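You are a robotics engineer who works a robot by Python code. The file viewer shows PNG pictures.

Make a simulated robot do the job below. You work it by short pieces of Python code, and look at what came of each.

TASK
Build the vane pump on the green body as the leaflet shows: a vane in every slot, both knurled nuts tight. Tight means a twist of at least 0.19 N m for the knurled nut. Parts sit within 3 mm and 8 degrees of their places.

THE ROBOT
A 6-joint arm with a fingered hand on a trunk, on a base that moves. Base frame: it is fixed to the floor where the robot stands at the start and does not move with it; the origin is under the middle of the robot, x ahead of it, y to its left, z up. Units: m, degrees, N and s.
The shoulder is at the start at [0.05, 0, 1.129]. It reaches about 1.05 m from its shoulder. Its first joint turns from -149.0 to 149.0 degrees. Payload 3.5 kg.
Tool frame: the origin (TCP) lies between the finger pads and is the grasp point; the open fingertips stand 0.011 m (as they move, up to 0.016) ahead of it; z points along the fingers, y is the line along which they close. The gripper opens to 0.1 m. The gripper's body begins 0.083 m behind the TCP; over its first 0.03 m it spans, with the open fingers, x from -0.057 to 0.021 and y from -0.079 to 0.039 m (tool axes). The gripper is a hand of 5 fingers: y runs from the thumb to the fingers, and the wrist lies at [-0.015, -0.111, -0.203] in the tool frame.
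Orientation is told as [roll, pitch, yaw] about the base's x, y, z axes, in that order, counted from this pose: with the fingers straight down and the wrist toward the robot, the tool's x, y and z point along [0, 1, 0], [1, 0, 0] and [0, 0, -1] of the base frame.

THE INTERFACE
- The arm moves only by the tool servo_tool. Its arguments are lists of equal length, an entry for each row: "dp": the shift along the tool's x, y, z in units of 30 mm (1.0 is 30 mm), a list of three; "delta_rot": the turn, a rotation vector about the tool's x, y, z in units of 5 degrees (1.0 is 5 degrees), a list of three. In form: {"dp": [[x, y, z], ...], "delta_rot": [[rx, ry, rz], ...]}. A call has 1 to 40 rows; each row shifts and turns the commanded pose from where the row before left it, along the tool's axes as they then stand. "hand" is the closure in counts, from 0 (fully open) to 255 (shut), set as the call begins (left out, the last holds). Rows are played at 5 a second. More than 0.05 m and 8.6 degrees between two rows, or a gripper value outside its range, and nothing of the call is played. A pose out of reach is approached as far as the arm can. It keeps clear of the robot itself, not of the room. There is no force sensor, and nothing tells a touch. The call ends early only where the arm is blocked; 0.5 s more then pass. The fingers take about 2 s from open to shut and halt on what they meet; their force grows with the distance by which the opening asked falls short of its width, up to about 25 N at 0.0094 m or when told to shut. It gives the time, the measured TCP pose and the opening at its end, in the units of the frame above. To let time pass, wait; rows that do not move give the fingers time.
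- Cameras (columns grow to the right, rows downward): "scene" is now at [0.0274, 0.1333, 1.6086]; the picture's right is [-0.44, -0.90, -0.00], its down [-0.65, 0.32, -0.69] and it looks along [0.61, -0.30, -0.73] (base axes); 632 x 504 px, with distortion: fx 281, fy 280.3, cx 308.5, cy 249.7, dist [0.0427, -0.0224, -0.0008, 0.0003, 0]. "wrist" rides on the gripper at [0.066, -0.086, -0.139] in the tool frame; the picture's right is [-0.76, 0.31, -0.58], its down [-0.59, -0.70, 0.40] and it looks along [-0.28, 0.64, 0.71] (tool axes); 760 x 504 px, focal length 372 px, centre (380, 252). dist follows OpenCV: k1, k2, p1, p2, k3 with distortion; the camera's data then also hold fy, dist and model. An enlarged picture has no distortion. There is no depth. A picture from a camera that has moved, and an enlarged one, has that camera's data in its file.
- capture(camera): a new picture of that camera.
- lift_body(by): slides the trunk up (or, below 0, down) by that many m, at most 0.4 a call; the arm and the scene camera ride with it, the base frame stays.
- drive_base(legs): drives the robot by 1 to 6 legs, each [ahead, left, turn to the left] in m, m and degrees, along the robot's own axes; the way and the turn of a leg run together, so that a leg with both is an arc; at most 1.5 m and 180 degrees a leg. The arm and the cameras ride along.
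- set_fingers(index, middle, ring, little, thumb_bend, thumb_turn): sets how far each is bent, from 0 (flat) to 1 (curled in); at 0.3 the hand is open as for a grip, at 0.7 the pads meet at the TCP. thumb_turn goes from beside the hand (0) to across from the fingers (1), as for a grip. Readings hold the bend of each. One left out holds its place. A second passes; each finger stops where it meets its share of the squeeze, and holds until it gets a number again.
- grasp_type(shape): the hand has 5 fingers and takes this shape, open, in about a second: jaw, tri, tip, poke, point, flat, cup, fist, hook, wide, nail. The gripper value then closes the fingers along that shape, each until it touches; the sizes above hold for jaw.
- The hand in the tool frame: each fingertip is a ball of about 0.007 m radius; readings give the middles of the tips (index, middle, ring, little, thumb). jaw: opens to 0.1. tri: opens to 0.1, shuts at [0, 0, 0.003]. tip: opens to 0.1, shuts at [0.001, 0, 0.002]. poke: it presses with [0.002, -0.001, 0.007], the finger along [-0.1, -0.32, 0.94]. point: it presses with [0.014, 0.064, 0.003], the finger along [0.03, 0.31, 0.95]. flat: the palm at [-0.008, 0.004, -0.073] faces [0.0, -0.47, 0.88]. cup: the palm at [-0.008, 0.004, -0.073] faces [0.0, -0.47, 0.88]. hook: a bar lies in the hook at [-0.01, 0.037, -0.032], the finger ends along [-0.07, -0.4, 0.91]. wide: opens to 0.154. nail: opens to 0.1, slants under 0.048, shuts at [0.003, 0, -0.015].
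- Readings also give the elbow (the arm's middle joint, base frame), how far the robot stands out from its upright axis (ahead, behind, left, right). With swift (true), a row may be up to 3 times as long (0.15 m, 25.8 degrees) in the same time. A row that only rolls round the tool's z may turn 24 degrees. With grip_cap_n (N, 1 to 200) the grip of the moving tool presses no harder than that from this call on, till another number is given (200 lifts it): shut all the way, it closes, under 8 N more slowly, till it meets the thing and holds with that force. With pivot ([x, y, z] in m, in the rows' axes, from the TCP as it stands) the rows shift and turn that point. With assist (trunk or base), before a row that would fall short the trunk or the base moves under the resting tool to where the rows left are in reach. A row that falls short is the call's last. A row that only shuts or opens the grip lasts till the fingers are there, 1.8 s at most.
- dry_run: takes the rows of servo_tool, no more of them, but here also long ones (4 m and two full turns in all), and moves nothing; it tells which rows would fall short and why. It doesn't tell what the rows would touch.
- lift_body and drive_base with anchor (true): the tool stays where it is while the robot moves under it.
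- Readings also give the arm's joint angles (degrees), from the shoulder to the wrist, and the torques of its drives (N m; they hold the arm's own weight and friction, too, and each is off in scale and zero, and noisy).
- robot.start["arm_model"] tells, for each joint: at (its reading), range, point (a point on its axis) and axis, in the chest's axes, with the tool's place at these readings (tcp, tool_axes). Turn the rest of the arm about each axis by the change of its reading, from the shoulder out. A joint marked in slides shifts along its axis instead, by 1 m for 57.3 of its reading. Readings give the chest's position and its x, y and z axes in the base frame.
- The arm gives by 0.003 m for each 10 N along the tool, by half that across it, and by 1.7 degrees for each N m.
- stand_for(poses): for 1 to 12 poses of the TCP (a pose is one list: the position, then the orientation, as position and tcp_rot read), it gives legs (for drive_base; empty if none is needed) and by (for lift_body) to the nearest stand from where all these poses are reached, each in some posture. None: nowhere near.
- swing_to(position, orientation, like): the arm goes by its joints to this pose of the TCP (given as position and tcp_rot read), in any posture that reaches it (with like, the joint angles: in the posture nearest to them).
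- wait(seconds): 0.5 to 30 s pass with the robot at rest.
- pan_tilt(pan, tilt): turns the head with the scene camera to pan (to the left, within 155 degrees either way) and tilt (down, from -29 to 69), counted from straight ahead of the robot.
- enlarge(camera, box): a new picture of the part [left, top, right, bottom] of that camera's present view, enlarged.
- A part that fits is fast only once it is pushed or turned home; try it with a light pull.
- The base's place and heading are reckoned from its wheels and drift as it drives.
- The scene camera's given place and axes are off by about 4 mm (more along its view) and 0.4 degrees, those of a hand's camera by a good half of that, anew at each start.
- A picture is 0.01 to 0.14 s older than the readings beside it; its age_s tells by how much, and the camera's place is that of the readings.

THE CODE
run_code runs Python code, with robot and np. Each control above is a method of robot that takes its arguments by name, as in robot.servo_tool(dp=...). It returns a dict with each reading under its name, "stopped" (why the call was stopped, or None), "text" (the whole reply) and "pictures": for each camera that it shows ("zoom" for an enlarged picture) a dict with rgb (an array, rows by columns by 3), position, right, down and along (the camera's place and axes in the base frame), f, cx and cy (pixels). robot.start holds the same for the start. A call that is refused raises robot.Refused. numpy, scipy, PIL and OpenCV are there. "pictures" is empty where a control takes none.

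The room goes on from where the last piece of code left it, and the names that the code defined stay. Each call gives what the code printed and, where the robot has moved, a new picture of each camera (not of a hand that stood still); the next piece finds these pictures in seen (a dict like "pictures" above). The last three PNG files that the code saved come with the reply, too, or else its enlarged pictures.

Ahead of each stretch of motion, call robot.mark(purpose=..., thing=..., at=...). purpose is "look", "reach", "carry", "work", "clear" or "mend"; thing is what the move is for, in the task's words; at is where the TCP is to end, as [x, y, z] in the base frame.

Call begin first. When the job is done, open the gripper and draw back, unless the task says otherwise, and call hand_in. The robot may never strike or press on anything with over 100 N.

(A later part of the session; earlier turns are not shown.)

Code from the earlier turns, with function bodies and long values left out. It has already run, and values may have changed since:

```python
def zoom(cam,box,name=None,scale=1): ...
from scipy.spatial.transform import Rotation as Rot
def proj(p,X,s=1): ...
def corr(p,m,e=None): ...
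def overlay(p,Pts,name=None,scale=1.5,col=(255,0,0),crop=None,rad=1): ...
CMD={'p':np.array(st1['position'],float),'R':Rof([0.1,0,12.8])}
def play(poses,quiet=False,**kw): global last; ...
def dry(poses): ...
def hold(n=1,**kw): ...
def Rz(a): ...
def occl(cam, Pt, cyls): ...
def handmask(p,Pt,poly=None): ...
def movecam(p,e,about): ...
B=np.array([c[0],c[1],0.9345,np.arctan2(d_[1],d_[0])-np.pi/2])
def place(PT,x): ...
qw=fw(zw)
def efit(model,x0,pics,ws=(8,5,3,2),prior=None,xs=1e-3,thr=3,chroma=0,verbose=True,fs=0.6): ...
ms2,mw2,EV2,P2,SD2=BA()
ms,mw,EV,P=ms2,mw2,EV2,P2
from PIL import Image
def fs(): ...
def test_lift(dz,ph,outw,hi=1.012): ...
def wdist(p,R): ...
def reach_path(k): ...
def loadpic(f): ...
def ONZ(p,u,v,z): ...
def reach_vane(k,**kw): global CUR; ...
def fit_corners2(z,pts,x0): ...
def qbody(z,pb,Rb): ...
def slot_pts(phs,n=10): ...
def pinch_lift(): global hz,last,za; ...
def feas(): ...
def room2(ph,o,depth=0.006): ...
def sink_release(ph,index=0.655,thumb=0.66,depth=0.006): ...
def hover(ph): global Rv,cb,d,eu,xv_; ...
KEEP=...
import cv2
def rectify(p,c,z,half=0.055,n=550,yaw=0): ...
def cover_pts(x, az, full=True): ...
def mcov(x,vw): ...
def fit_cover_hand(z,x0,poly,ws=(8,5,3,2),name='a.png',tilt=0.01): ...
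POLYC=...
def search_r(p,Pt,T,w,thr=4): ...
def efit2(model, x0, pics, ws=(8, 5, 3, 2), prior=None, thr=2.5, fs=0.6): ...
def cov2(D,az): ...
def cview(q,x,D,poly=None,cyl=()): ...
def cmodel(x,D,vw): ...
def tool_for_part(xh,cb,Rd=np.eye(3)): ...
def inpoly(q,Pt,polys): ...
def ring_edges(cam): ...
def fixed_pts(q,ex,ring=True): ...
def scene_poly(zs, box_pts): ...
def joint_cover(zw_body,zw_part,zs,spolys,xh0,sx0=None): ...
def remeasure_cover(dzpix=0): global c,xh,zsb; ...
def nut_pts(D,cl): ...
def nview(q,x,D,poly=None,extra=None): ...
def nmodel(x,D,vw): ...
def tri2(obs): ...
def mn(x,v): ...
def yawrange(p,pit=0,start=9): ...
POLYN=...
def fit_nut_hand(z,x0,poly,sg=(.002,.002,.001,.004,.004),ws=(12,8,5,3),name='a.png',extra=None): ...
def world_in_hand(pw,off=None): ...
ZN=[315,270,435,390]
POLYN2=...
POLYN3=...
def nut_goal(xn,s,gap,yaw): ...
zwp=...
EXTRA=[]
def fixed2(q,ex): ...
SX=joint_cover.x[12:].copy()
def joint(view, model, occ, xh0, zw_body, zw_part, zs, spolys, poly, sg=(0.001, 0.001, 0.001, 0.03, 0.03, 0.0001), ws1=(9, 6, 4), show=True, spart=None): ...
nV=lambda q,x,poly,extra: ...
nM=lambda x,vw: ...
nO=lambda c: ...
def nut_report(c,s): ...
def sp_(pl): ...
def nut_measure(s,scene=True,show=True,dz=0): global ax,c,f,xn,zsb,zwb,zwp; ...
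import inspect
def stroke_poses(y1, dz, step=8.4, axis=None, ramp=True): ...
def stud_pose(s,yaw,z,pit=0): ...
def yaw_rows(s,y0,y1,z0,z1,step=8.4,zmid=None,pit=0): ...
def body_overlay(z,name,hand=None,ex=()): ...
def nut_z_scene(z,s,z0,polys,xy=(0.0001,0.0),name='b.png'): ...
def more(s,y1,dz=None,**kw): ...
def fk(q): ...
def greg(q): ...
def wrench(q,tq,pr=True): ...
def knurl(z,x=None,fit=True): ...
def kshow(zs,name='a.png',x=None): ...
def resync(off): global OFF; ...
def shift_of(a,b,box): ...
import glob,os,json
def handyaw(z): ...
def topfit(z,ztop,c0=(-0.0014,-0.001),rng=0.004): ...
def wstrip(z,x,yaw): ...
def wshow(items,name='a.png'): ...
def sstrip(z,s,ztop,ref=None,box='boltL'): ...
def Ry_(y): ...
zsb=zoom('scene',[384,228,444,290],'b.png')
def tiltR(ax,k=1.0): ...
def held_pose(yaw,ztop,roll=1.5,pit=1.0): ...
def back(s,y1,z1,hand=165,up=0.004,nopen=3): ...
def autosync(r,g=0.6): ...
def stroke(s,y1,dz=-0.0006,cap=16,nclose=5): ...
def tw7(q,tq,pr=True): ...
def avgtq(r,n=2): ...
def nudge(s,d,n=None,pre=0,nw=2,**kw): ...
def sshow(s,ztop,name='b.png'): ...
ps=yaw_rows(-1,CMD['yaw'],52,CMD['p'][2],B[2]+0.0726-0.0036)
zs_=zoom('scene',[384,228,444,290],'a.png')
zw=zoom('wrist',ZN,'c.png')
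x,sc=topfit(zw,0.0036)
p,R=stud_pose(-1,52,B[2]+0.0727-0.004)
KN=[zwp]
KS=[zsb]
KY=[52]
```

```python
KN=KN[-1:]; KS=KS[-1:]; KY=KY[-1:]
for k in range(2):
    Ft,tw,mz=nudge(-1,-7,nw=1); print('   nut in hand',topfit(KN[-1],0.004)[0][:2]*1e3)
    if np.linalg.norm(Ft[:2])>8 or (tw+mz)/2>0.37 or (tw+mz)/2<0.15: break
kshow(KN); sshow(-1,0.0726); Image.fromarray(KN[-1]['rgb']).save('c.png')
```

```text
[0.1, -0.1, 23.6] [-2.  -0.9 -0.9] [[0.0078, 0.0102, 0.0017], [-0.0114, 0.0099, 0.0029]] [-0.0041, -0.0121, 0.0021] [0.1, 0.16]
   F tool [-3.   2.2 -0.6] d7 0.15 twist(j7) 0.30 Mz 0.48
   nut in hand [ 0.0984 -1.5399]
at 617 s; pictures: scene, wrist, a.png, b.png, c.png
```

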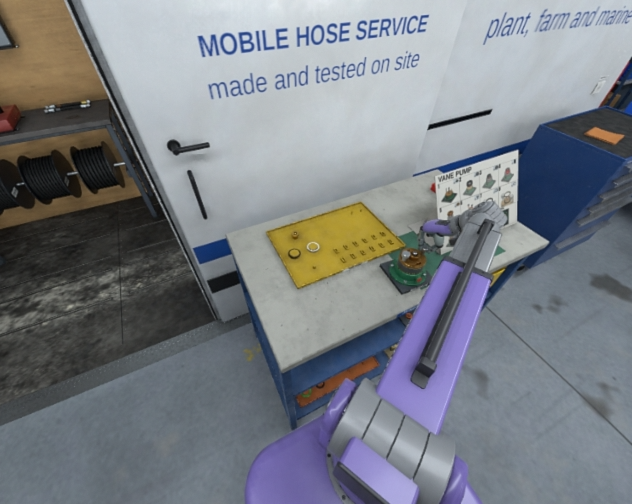

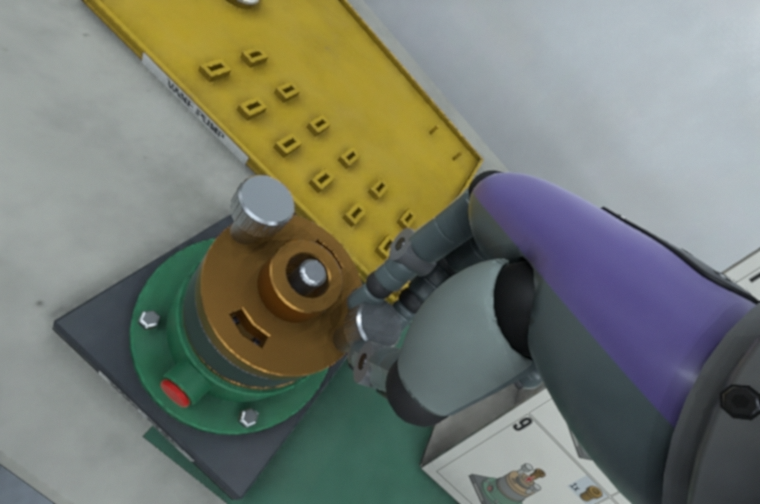

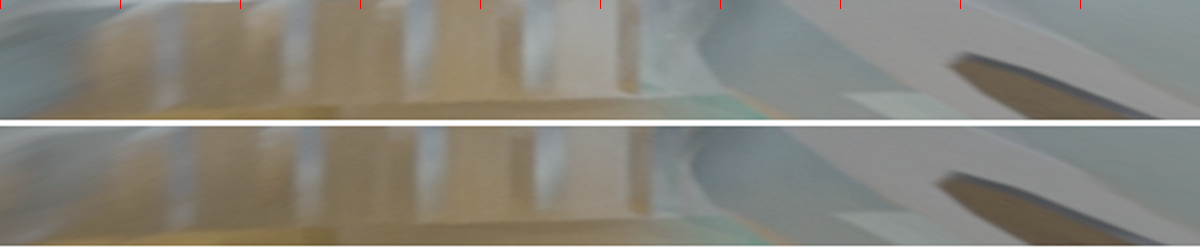

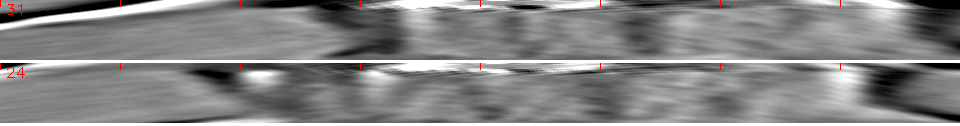

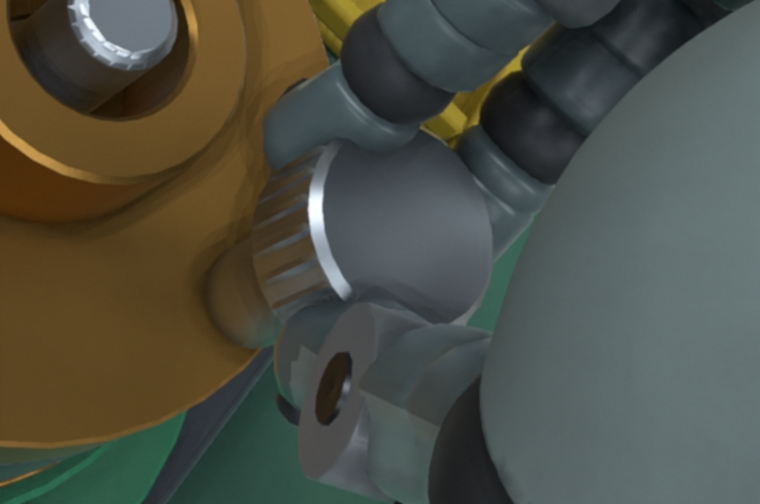

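```python
robot.mark(purpose='clear',thing='knurled nut',at=CMD['p'].tolist())
r=hold(4,hand=150); fs()
zs_=zoom('scene',[384,228,444,290]); KS=[KS[-1],zs_]; KY=[24,24]; sshow(-1,0.0726,'a.png')
ZR=zoom('scene',[278,222,330,264],'b.png')
print(KEEP.keys())
```

```text
t=618.9 rows=4 pos=[0.6604, -0.2333, 1.0015] rot=[-0.1, 0.0, 23.2] err_mm=[-0.1 -1.8 -1. ] err_deg=[-0.09 -0.04  0.2 ] w=0.0423 stop=None
   q=[61.4, 89.6, 0.0, 7.6, 35.7, -78.8, -75.5] tq=[0.11, 23.02, 0.43, -0.77, 0.76, 0.24, -0.08] chestz=1.211
618.9 w 0.0423 [0.54, 0.53, 0.94, 0.96, 0.52, 1.0] [0.009, 0.0265, 0.0029] [-0.0001, -0.0296, 0.0027]
dict_keys(['pose', 'full', 'tray', 'cover', 'white'])
at 619 s; pictures: scene, wrist, a.png, b.png
```

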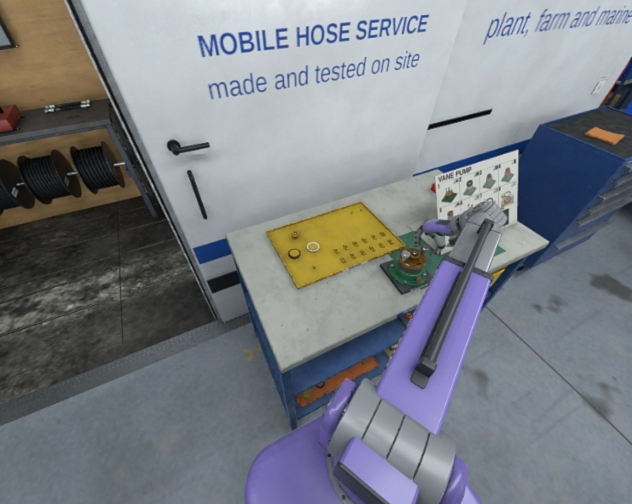

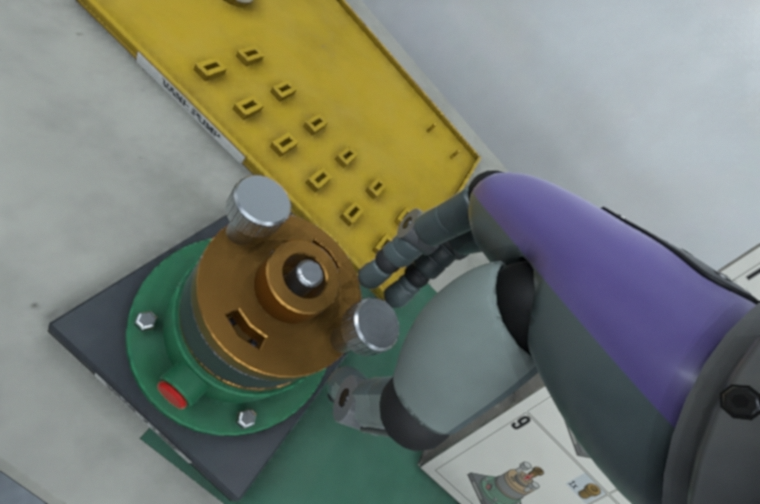

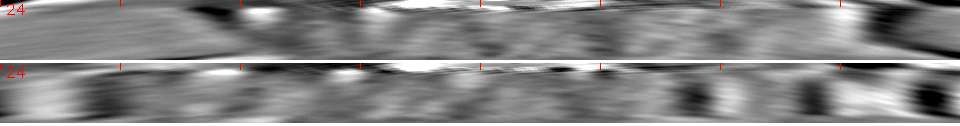

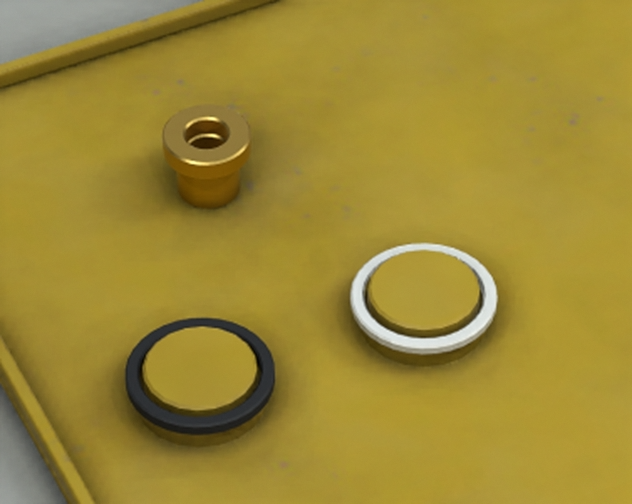

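```python
fl=sorted(glob.glob('pics/*_zoom.json'),key=lambda f:int(os.path.basename(f).split('_')[0]))
ims=[]
for f in fl[:24]:
    z=loadpic(os.path.basename(f)); im=cv2.resize(z['rgb'],(240,180)); cv2.putText(im,os.path.basename(f)[:3],(3,16),0,0.6,(255,0,0),2); ims.append(im)
Image.fromarray(np.vstack([np.hstack(ims[i:i+6]) for i in range(0,24,6)])).save('a.png')
```

```text
at 619 s; pictures: a.png
```

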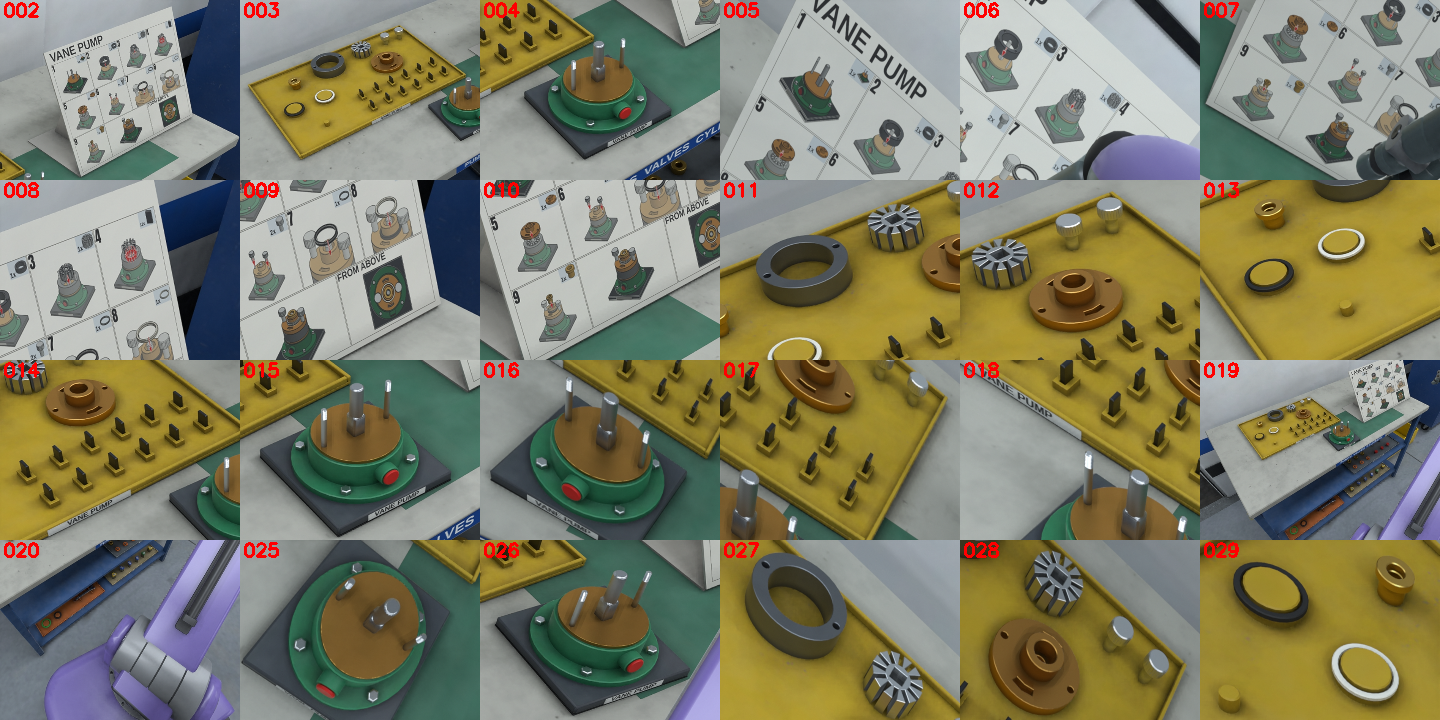

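```python
a=loadpic('009_zoom.json')['rgb']; Image.fromarray(cv2.resize(a,None,fx=2,fy=2,interpolation=cv2.INTER_CUBIC)).save('a.png')
b=loadpic('007_zoom.json')['rgb']; Image.fromarray(cv2.resize(b,None,fx=2,fy=2,interpolation=cv2.INTER_CUBIC)).save('b.png')
zl=zoom('wrist',[440,420,620,504],'c.png')
```

```text
at 619 s; pictures: a.png, b.png, c.png
```

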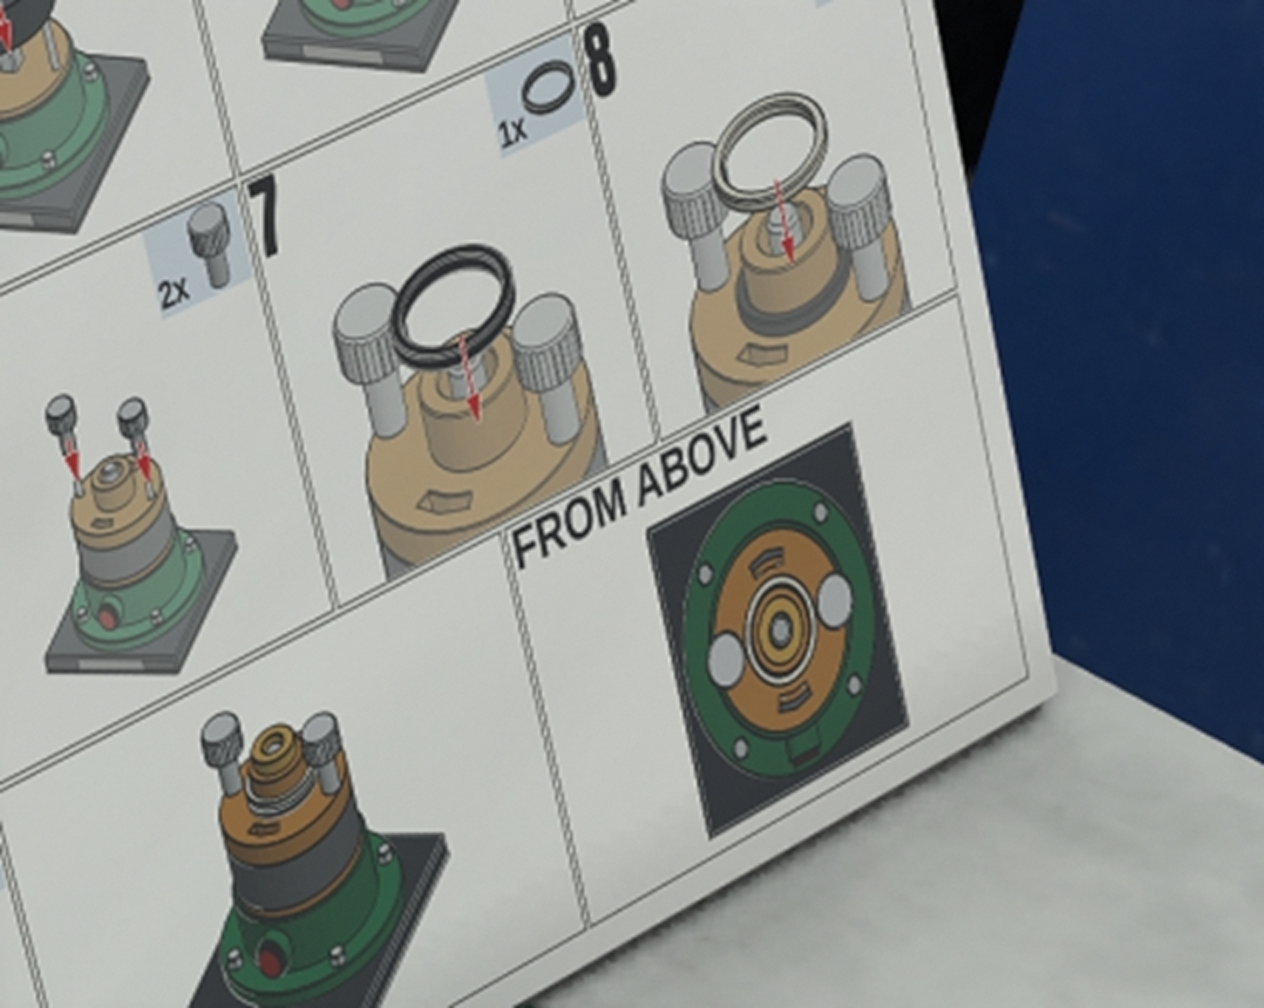

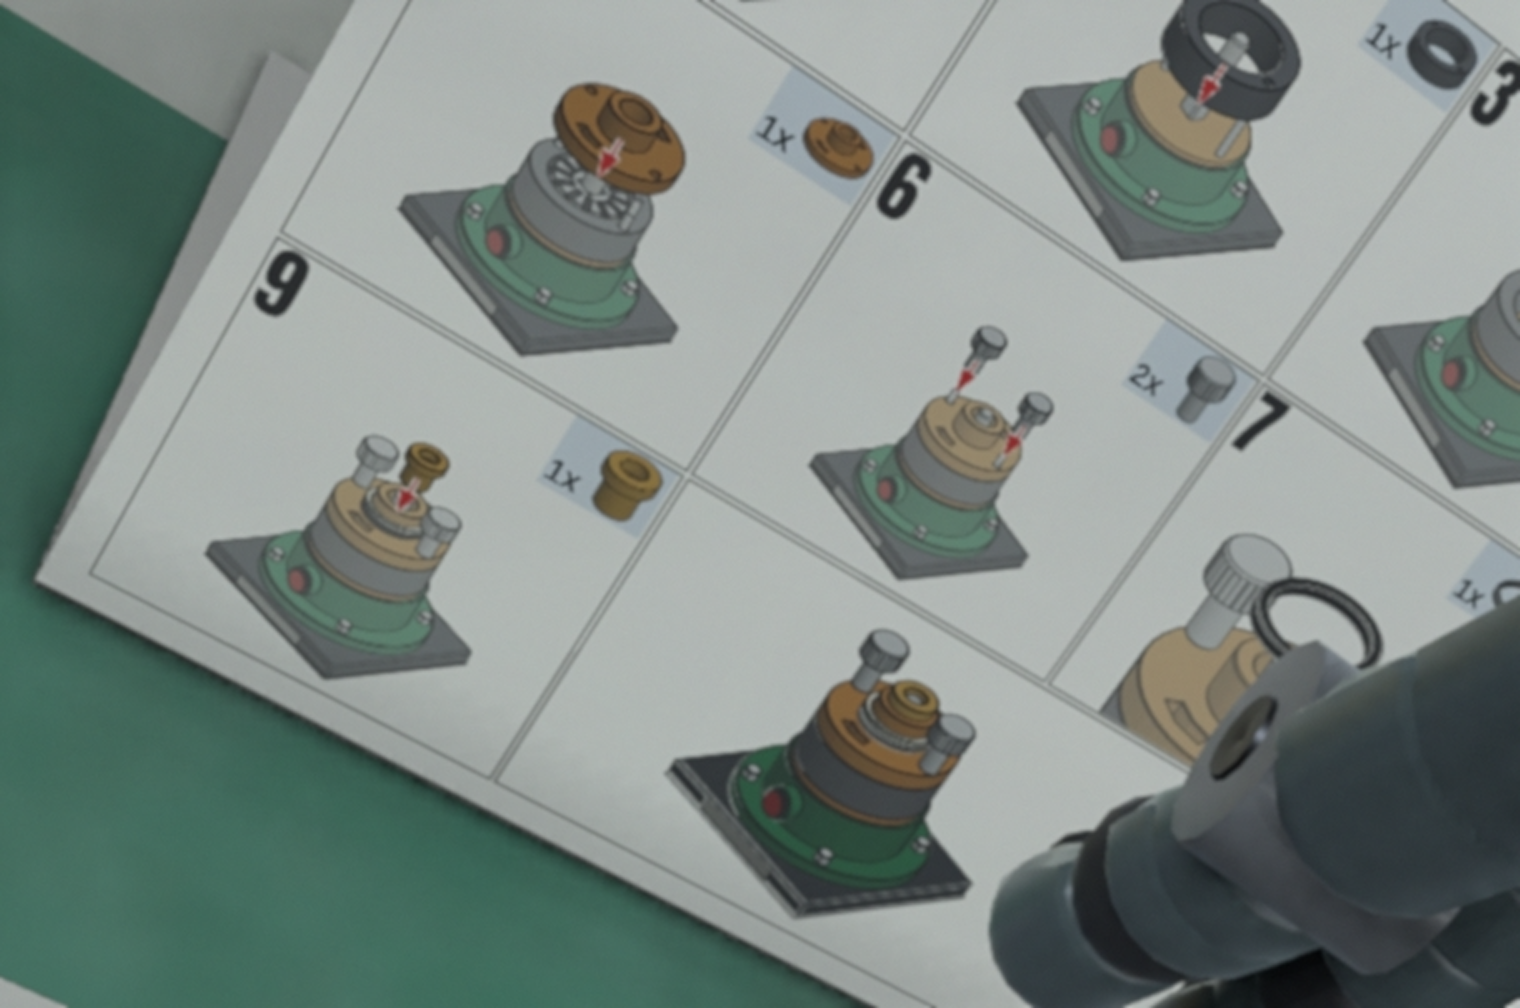

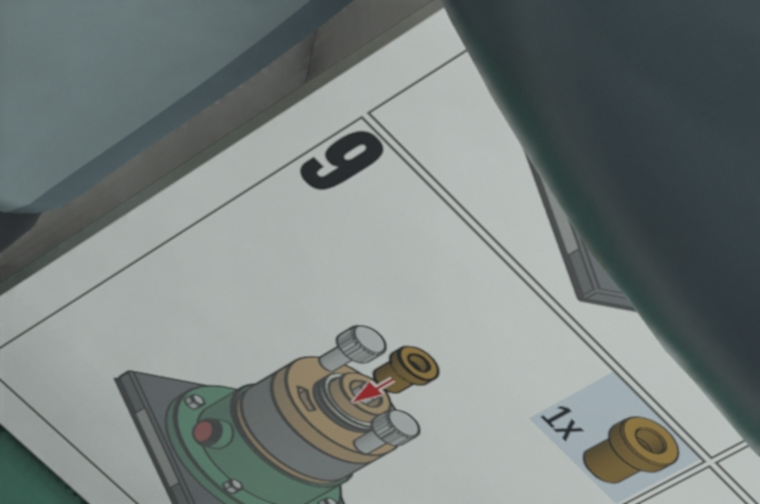

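```python
print(POLYC,POLYN,POLYN2,POLYN3); print(P)
wl=sorted(glob.glob('pics/*_wrist.json'),key=lambda f:int(os.path.basename(f).split('_')[0])); print(len(wl),[os.path.basename(f) for f in wl[-5:]])
```

```text
[[470. 165.]
 [400. 210.]
 [355. 255.]
 [352. 290.]
 [400. 318.]
 [412. 318.]
 [392. 348.]
 [385. 368.]
 [322. 358.]
 [315. 440.]
 [400. 504.]
 [760. 504.]
 [760. 290.]] [[470. 165.]
 [400. 210.]
 [355. 262.]
 [360. 288.]
 [395. 308.]
 [412. 308.]
 [392. 348.]
 [388. 374.]
 [350. 364.]
 [322. 376.]
 [318. 440.]
 [400. 504.]
 [760. 504.]
 [760. 290.]] [[470. 165.]
 [400. 210.]
 [352. 268.]
 [356. 296.]
 [392. 312.]
 [412. 312.]
 [392. 348.]
 [388. 366.]
 [352. 352.]
 [326. 364.]
 [320. 440.]
 [400. 504.]
 [760. 504.]
 [760. 290.]] [[470. 165.]
 [400. 210.]
 [350. 275.]
 [354. 302.]
 [372. 305.]
 [392. 316.]
 [412. 316.]
 [392. 348.]
 [380. 358.]
 [356. 340.]
 [330. 352.]
 [322. 440.]
 [400. 504.]
 [760. 504.]
 [760. 290.]]
{'B1': array([0.8146, 0.0201, 0.9085]), 'B2': array([ 0.8244, -0.0228,  0.9084]), 'B3': array([ 0.8339, -0.0656,  0.9084]), 'B4': array([ 0.8443, -0.109 ,  0.9077]), 'B5': array([ 0.8539, -0.1515,  0.9076]), 'B6': array([ 0.8637, -0.1946,  0.9075]), 'F1': array([0.7639, 0.0086, 0.9085]), 'F2': array([ 0.7737, -0.0343,  0.9084]), 'F3': array([ 0.7832, -0.0771,  0.9085]), 'F4': array([ 0.7936, -0.1203,  0.9077]), 'F5': array([ 0.8029, -0.163 ,  0.9079]), 'F6': array([ 0.8128, -0.206 ,  0.9077]), 'black': array([0.8314, 0.1829, 0.8991]), 'boltBL': array([ 0.6857, -0.15  ,  0.9053]), 'boltFL': array([ 0.6076, -0.1625,  0.9053]), 'boltFR': array([ 0.6204, -0.2407,  0.9043]), 'boss': array([ 0.9229, -0.0848,  0.9137]), 'bush': array([0.9262, 0.1614, 0.9104]), 'covL': array([ 0.9137, -0.0483,  0.896 ]), 'covR': array([ 0.9325, -0.1213,  0.8955]), 'nutL':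 array([ 1.0169, -0.1131,  0.9178]), 'nutR': array([ 1.0275, -0.1601,  0.9173]), 'peg': array([0.7527, 0.1239, 0.8982]), 'red': array([ 0.5949, -0.2047,  0.9154]), 'ringL': array([0.9605, 0.1014, 0.9103]), 'ringR': array([0.9799, 0.0291, 0.91  ]), 'rotor': array([ 1.002 , -0.037 ,  0.9092]), 'shaft': array([ 0.6533, -0.1957,  0.9937]), 'studL': array([ 0.6473, -0.1586,  0.9832]), 'studR': array([ 0.6592, -0.2325,  0.9828]), 'white': array([0.8488, 0.1049, 0.8989])}
198 ['1075_wrist.json', '1081_wrist.json', '1096_wrist.json', '1102_wrist.json', '1106_wrist.json']
at 619 s; pictures: none, as the robot has not moved
```

```python
def ring_pts(D,cl,n=72):
    Rm,a,b,r=D; ph=np.arange(n)*2*np.pi/n; er=np.c_[np.cos(ph),np.sin(ph),np.zeros(n)]; et=np.c_[-np.sin(ph),np.cos(ph),np.zeros(n)]
    v=cl-Rm*er; vr=(v*er).sum(1); vz=v[:,2]; L=np.hypot(vr,vz); nr,nz=vz/L,-vr/L   # outward silhouette normal
    out=[]
    for sg in (1,-1):
        pr=sg*(np.tanh(nr*30)*(a-r)+r*nr); pz=sg*(np.tanh(nz*30)*(b-r)+r*nz)
        out.append((Rm+pr)[:,None]*er+pz[:,None]*np.array([0,0,1.]))
    return np.vstack(out),np.vstack([et,et]),np.r_[np.ones(n,bool),np.zeros(n,bool)]
def rview(q,x,D,poly=None,extra=None,cyls=None):
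    cl=Rot.from_euler('xyz',x[3:6]).as_matrix().T@(np.array(q['position'])-x[:3]); Pt,T,outer=ring_pts(D,cl); mk=np.ones(len(Pt),bool)
    if cyls: mk&=~occl(cl,Pt,cyls)
    Pw=place((Pt,T),x)[0]
    if poly is not None: mk&=handmask(q,Pw,poly)
    if extra is not None: mk&=extra(Pw)
    return q,cl,mk
def rmodel(x,D,vw):
    q,cl,mk=vw; Pt,T,_=ring_pts(D,cl); return (q,*place((Pt[mk],T[mk]),x),np.zeros(mk.sum(),bool))
# wrist views that show both rings
cands=[]
for f in wl[-45:]:
    z=loadpic(os.path.basename(f)); q=corr(z,mw); uv=proj(q,np.array([P['black'],P['white'],P['bush']]))
    if (uv[:,1]>22).all() and (uv[:,0]>25).all() and (uv[:,0]<520).all() and (uv[:,1]<160).all() and ((np.array(P['black'])-q['position'])@q['along']>0): cands.append((os.path.basename(f),q))
print([c_[0] for c_ in cands])
qS=corr(ZR,ms)
RD={}
for nm,D0 in (('black',[0.0212,0.0022,0.0022,0.0022]),('white',[0.0212,0.002,0.002,0.001])):
    D0=np.array(D0); x=np.r_[P[nm]-[0,0,0.001],0,0,0,D0[:3]]; views=[qS]+[c_[1] for c_ in cands[::2]]
    def getD(x): return np.r_[x[6:9],min(x[7],x[8]) if nm=='black' else 0.0008]
    for ws in ((5,3),(3,2)):
        vws=[rview(q,x,getD(x),cyls=[(0,0,0.018,-0.02,0.003)]) for q in views]; X0=x.copy()
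        x=efit2(lambda x,v:rmodel(x,getD(x),v),x,vws,ws=ws,prior=lambda x:(x-X0)/np.r_[[.003]*3,1e-4,1e-4,1e-4,[.002]*3],thr=2)
    print(nm,x[:3],(x[6:]*1e3).round(2),efit.n,efit.med); RD[nm]=x.copy()
overlay(qS,[rmodel(RD[n],np.r_[RD[n][6:9],0.002 if n=='black' else .0008],rview(qS,RD[n],np.r_[RD[n][6:9],0.002 if n=='black' else .0008],cyls=[(0,0,0.018,-0.02,0.003)]))[1] for n in RD],'a.png',scale=2)
Image.fromarray(cv2.resize(loadpic('029_zoom.json')['rgb'],None,fx=1.7,fy=1.7,interpolation=cv2.INTER_CUBIC)).save('b.png')
Image.fromarray(KEEP['white']['rgb']).save('c.png')
```

```text
['904_wrist.json', '910_wrist.json', '916_wrist.json', '922_wrist.json', '1011_wrist.json', '1081_wrist.json']
black [0.8349 0.1826 0.8928] [18.95  4.99  0.59] [71, 85, 87, 82] 0.3978334606742636
white [0.8518 0.1045 0.894 ] [22.11  1.93  1.83] [80, 119, 119, 119] 0.21993381064231893
at 619 s; pictures: a.png, b.png, c.png
```

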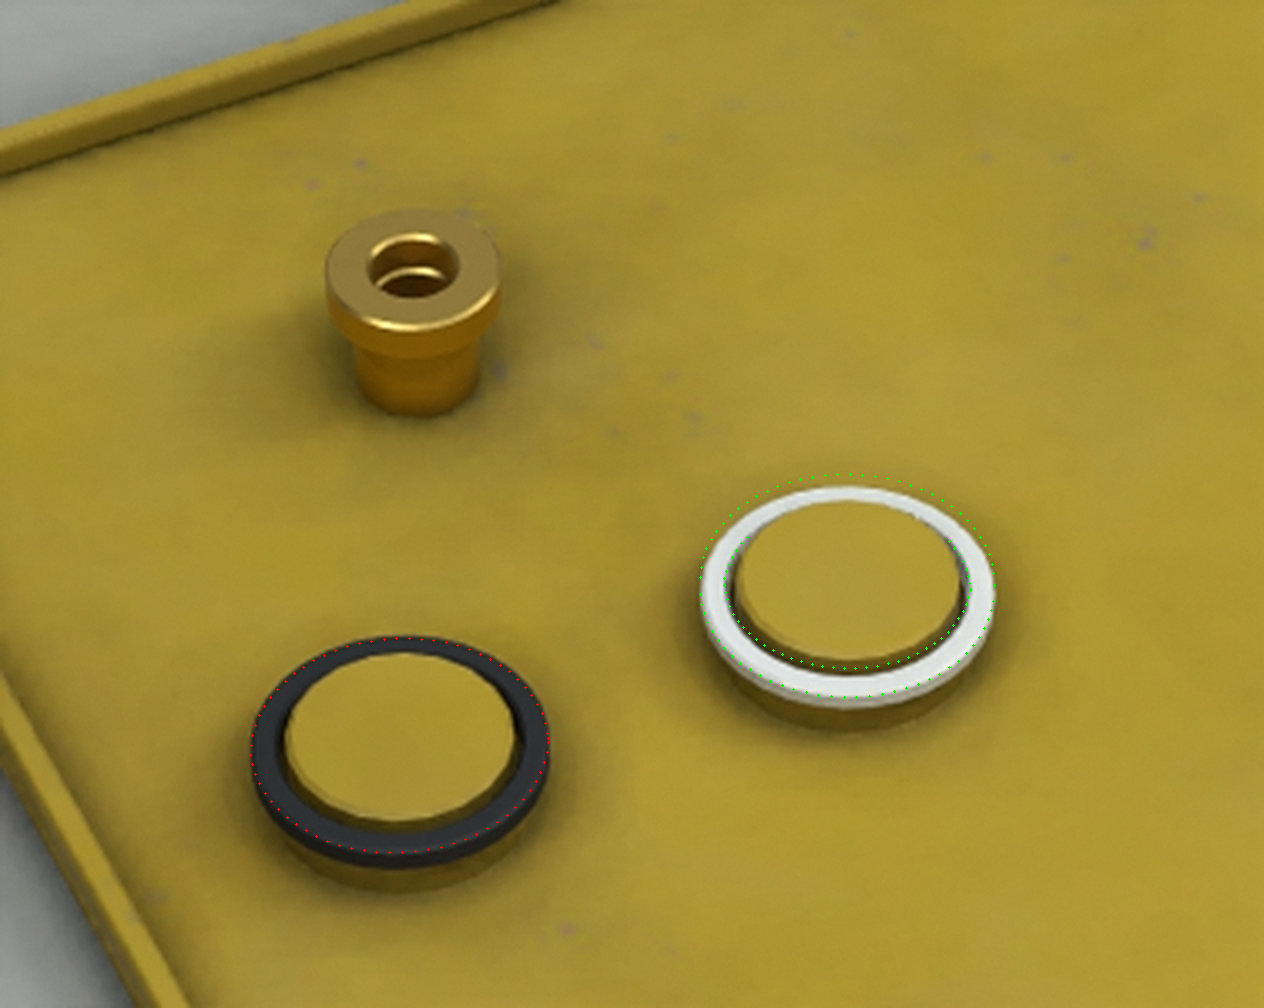

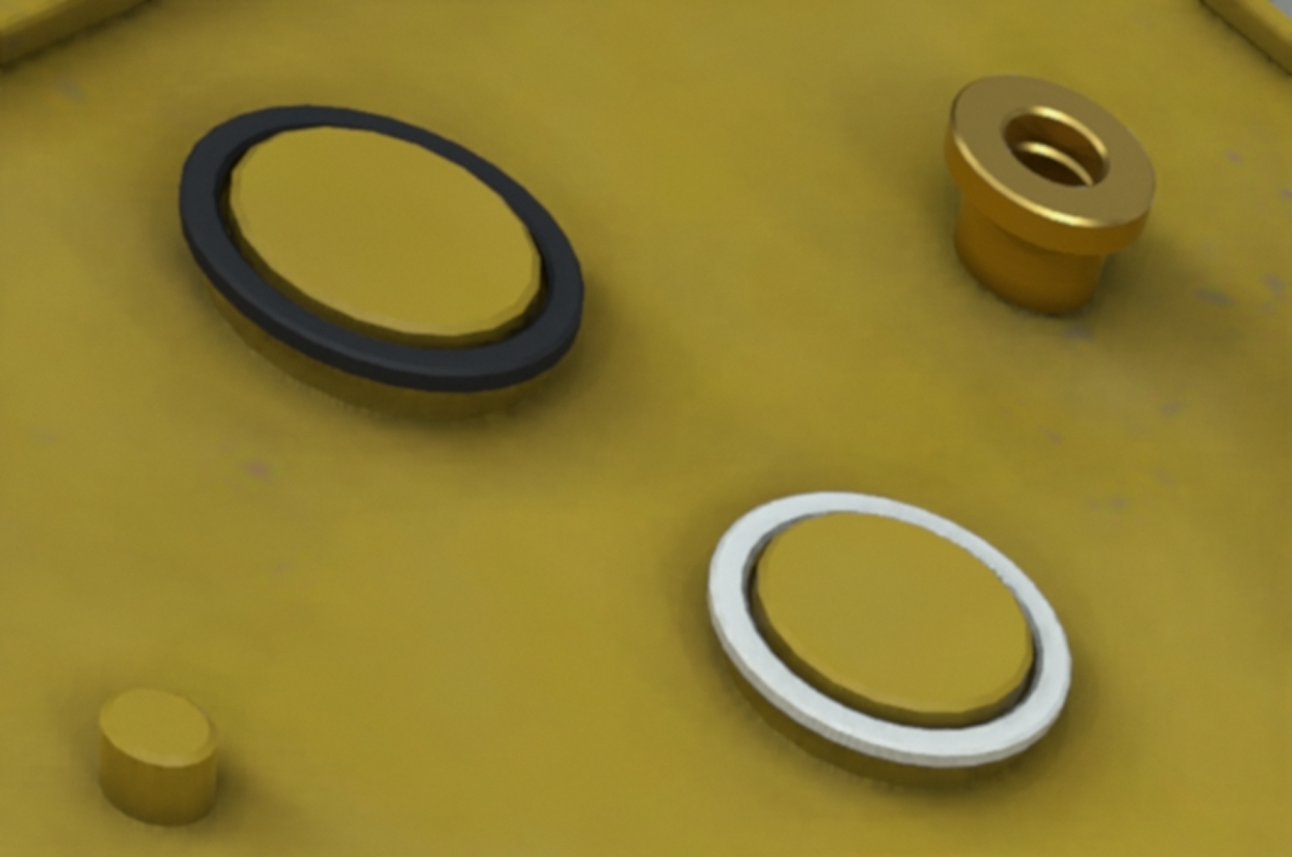

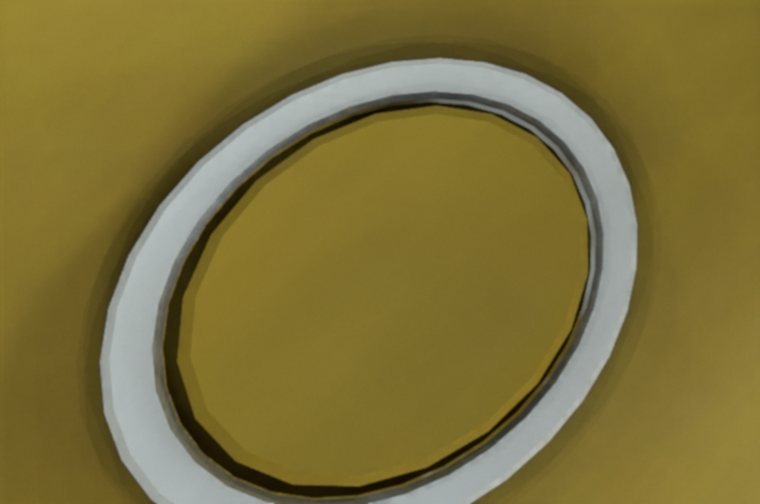

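```python
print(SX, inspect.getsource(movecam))
def ringfit_multi(nm,views,x0,D0,r):
    nv=len(views); x=np.r_[x0,D0,np.zeros(3*(nv-1))]
    def pose(x,k): return np.r_[x[:3]+(x[6+3*(k-1):9+3*(k-1)] if k else 0),0,0,0]
    def getD(x): return np.r_[x[3:6],r]
    for ws in ((14,8,5),(4,3,2)):
        vws=[rview(q,pose(x,k),getD(x),cyls=[(0,0,0.0182,-0.02,0.003)]) for k,q in enumerate(views)]; X0=np.r_[x0,D0,np.zeros(3*(nv-1))]
        x=efit2(lambda x,k:rmodel(pose(x,k),getD(x),vws[k]),x,list(range(nv)),ws=ws,prior=lambda x:(x-X0)/np.r_[[.003]*3,.001,.0003,.0003,[.0008]*(3*(nv-1))],thr=4)
    print(nm,x[:3],(x[3:6]*1e3).round(2),(x[6:]*1e3).round(1),efit.n,efit.med)
    return x,[rmodel(pose(x,k),getD(x),vws[k]) for k in range(nv)]
qS2=dict(qS); qS2['position']=np.array(qS['position'])+Rz(B[3])@SX
qw=corr(KEEP['white'],mw)
xb,mb=ringfit_multi('black',[qS2],np.array([0.8340,0.1826,0.8945]),[0.0215,0.0022,0.002],0.0015)
xw,mw_=ringfit_multi('white',[qS2],np.array([0.8515,0.1045,0.8945]),[0.0217,0.002,0.0015],0.0008)
overlay(qS2,[mb[0][1],mw_[0][1]],'a.png',scale=2)
xw2,mw2=ringfit_multi('white wrist',[qw],xw[:3],xw[3:6],0.0008); overlay(qw,mw2[0][1],'b.png',scale=1.5)
```

```text
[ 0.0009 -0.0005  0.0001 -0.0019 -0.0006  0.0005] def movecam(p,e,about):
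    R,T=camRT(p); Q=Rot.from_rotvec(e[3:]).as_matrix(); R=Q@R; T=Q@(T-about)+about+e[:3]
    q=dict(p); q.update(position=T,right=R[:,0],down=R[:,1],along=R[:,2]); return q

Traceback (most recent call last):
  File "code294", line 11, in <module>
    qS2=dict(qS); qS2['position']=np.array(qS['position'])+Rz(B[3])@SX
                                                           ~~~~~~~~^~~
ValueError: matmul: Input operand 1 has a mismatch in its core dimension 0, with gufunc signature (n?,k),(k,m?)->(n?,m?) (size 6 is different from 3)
at 619 s; pictures: none, as the robot has not moved
```

```python
def sceneW(z):
    return movecam(corr(z,ms),np.r_[Rz(B[3])@SX[:3],Rz(B[3])@SX[3:]],np.array(B[:3]))
qS2=sceneW(ZR)
qw=corr(KEEP['white'],mw)
xb,mb=ringfit_multi('black',[qS2],np.array([0.8335,0.1826,0.8945]),[0.0215,0.0022,0.002],0.0015)
xw,mw_=ringfit_multi('white',[qS2],np.array([0.851,0.1045,0.8945]),[0.0217,0.002,0.0015],0.0008)
overlay(qS2,[mb[0][1],mw_[0][1]],'a.png',scale=2)
xw2,mw2=ringfit_multi('white wrist',[qw],xw[:3],xw[3:6],0.0008); overlay(qw,mw2[0][1],'b.png',scale=1.5)
```

```text
black [0.8329 0.1828 0.8941] [21.87  2.23  2.36] [] [72] 0.15555592141228977
white [0.8522 0.1045 0.8956] [21.56  0.82 -0.17] [] [104] 0.530935765040184
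white wrist [0.8525 0.1044 0.8954] [21.52  0.46 -0.09] [] [69] 0.60389963525786
at 619 s; pictures: a.png, b.png
```

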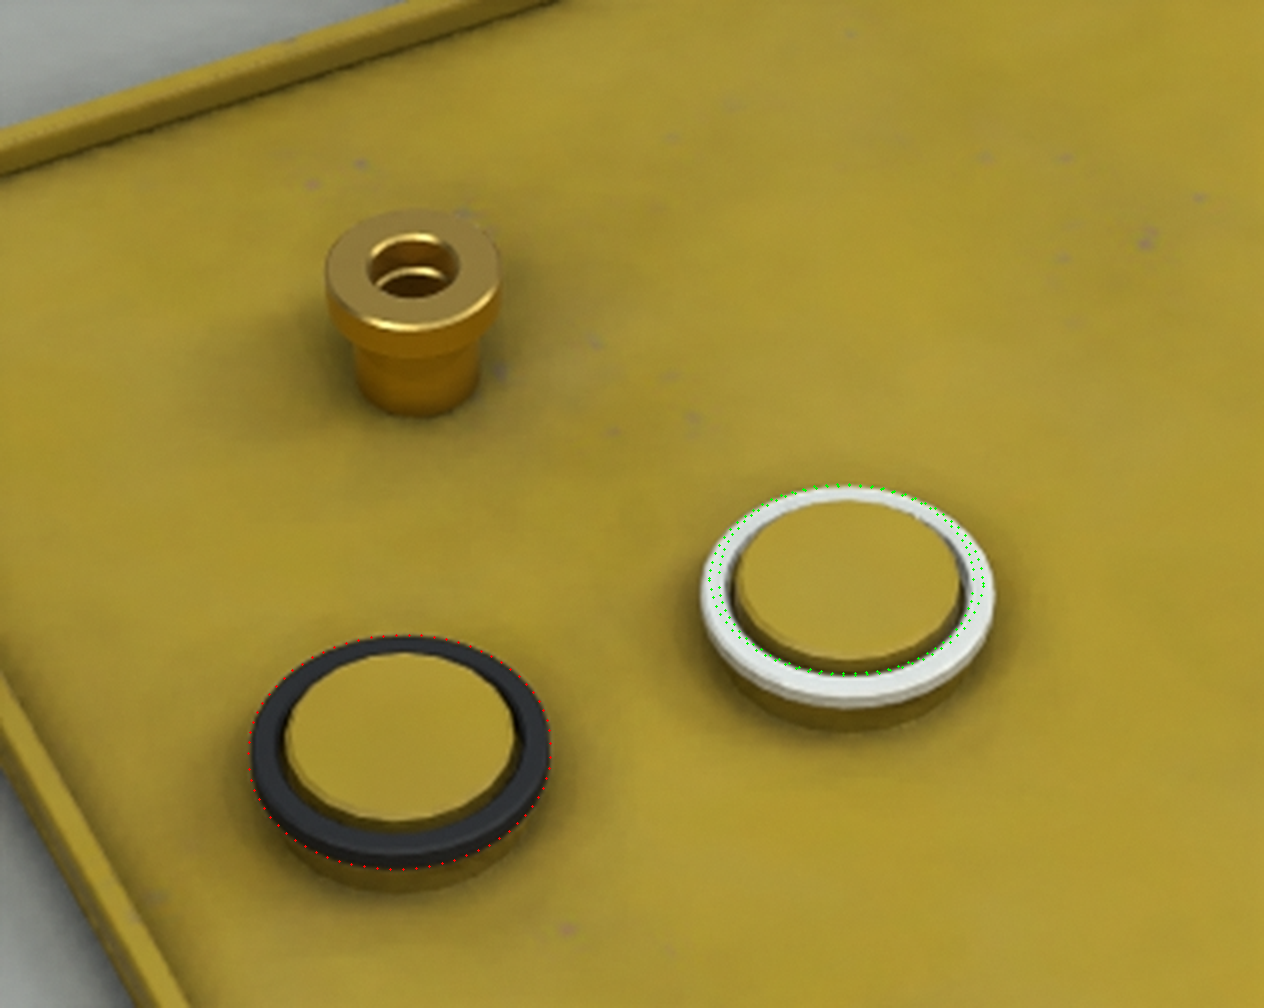

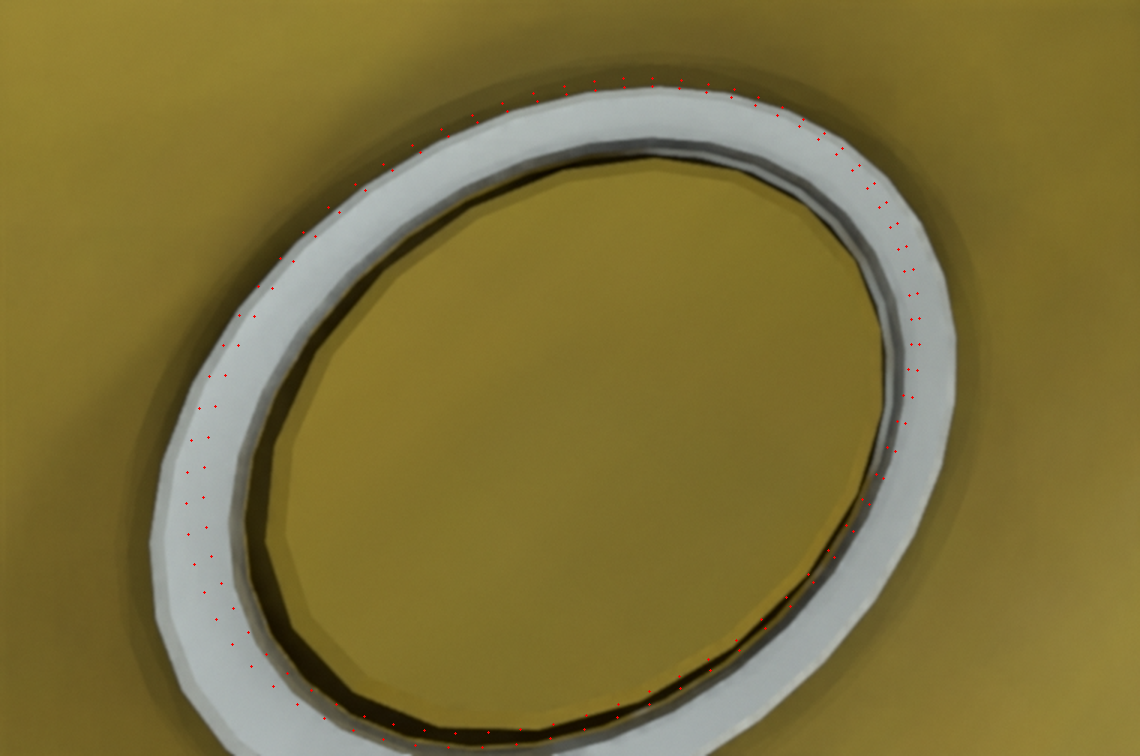

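```python
def neutral(q):
    a=q['rgb'].astype(np.float32); g=np.clip(((a[...,2]+4)/(a[...,0]+4)-0.3)/0.6,0,1)*255
    q=dict(q); q['rgb']=np.repeat(g[...,None],3,2).astype(np.uint8); return q
def bluech(q):
    q=dict(q); q['rgb']=np.repeat(q['rgb'][...,2:3],3,2); return q
def ringfit1(q,x0,D0,sgD=(.0005,.0003,.0003),sgz=0.0003,ws=(12,8,5),poly=None,cyls=[(0,0,0.0182,-0.02,0.003)]):
    x=np.r_[x0[:3],0,0,0]; D=np.array(D0,float)
    vw=rview(q,x,D,poly,cyls=[(0,0,0.0205,-0.02,-0.0021),(0,0,0.0202,-0.003,0.003)]); n=len(vw[2])//2; vw[2][n:]=False
    x=efit2(lambda x,v:rmodel(x,D,v),x,[vw],ws=ws,prior=lambda y:(y-np.r_[x0[:3],0,0,0])/np.r_[.004,.004,sgz,1e-4,1e-4,1e-4],thr=4)
    y=np.r_[x,D[:3]]; Y0=y.copy(); Y0[2]=x0[2]; vw=rview(q,x,D,poly,cyls=cyls)
    y=efit2(lambda y,v:rmodel(y,np.r_[y[6:],D[3]],v),y,[vw],ws=(5,3,2),prior=lambda y:(y-Y0)/np.r_[.004,.004,sgz,1e-4,1e-4,1e-4,sgD],thr=4)
    print(y[:3].round(4),(y[6:]*1e3).round(2),efit.n,round(efit.med,2)); return y,rmodel(y,np.r_[y[6:],D[3]],vw)[1]
yb,Pb=ringfit1(neutral(qS2),[0.833,0.1828,0.8941],[0.0219,0.0022,0.0022,0.0015])
yw,Pw=ringfit1(bluech(qS2),[0.850,0.1045,0.8941],[0.0219,0.0022,0.0018,0.0008])
overlay(qS2,[Pb,Pw],'a.png',scale=2)
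yw2,Pw2=ringfit1(bluech(qw),[0.850,0.1045,0.8941],[0.0219,0.0022,0.0018,0.0008],ws=(30,20,10,5)); overlay(qw,Pw2,'b.png',scale=1.5)
```

```text
[0.833  0.1827 0.8941] [21.49  2.19  2.46] [115] 0.16
[0.85   0.1049 0.8941] [21.69  2.13  1.91] [116] 0.19
[0.85   0.106  0.8941] [21.64  2.28  2.06] [130] 0.26
at 619 s; pictures: a.png, b.png
```

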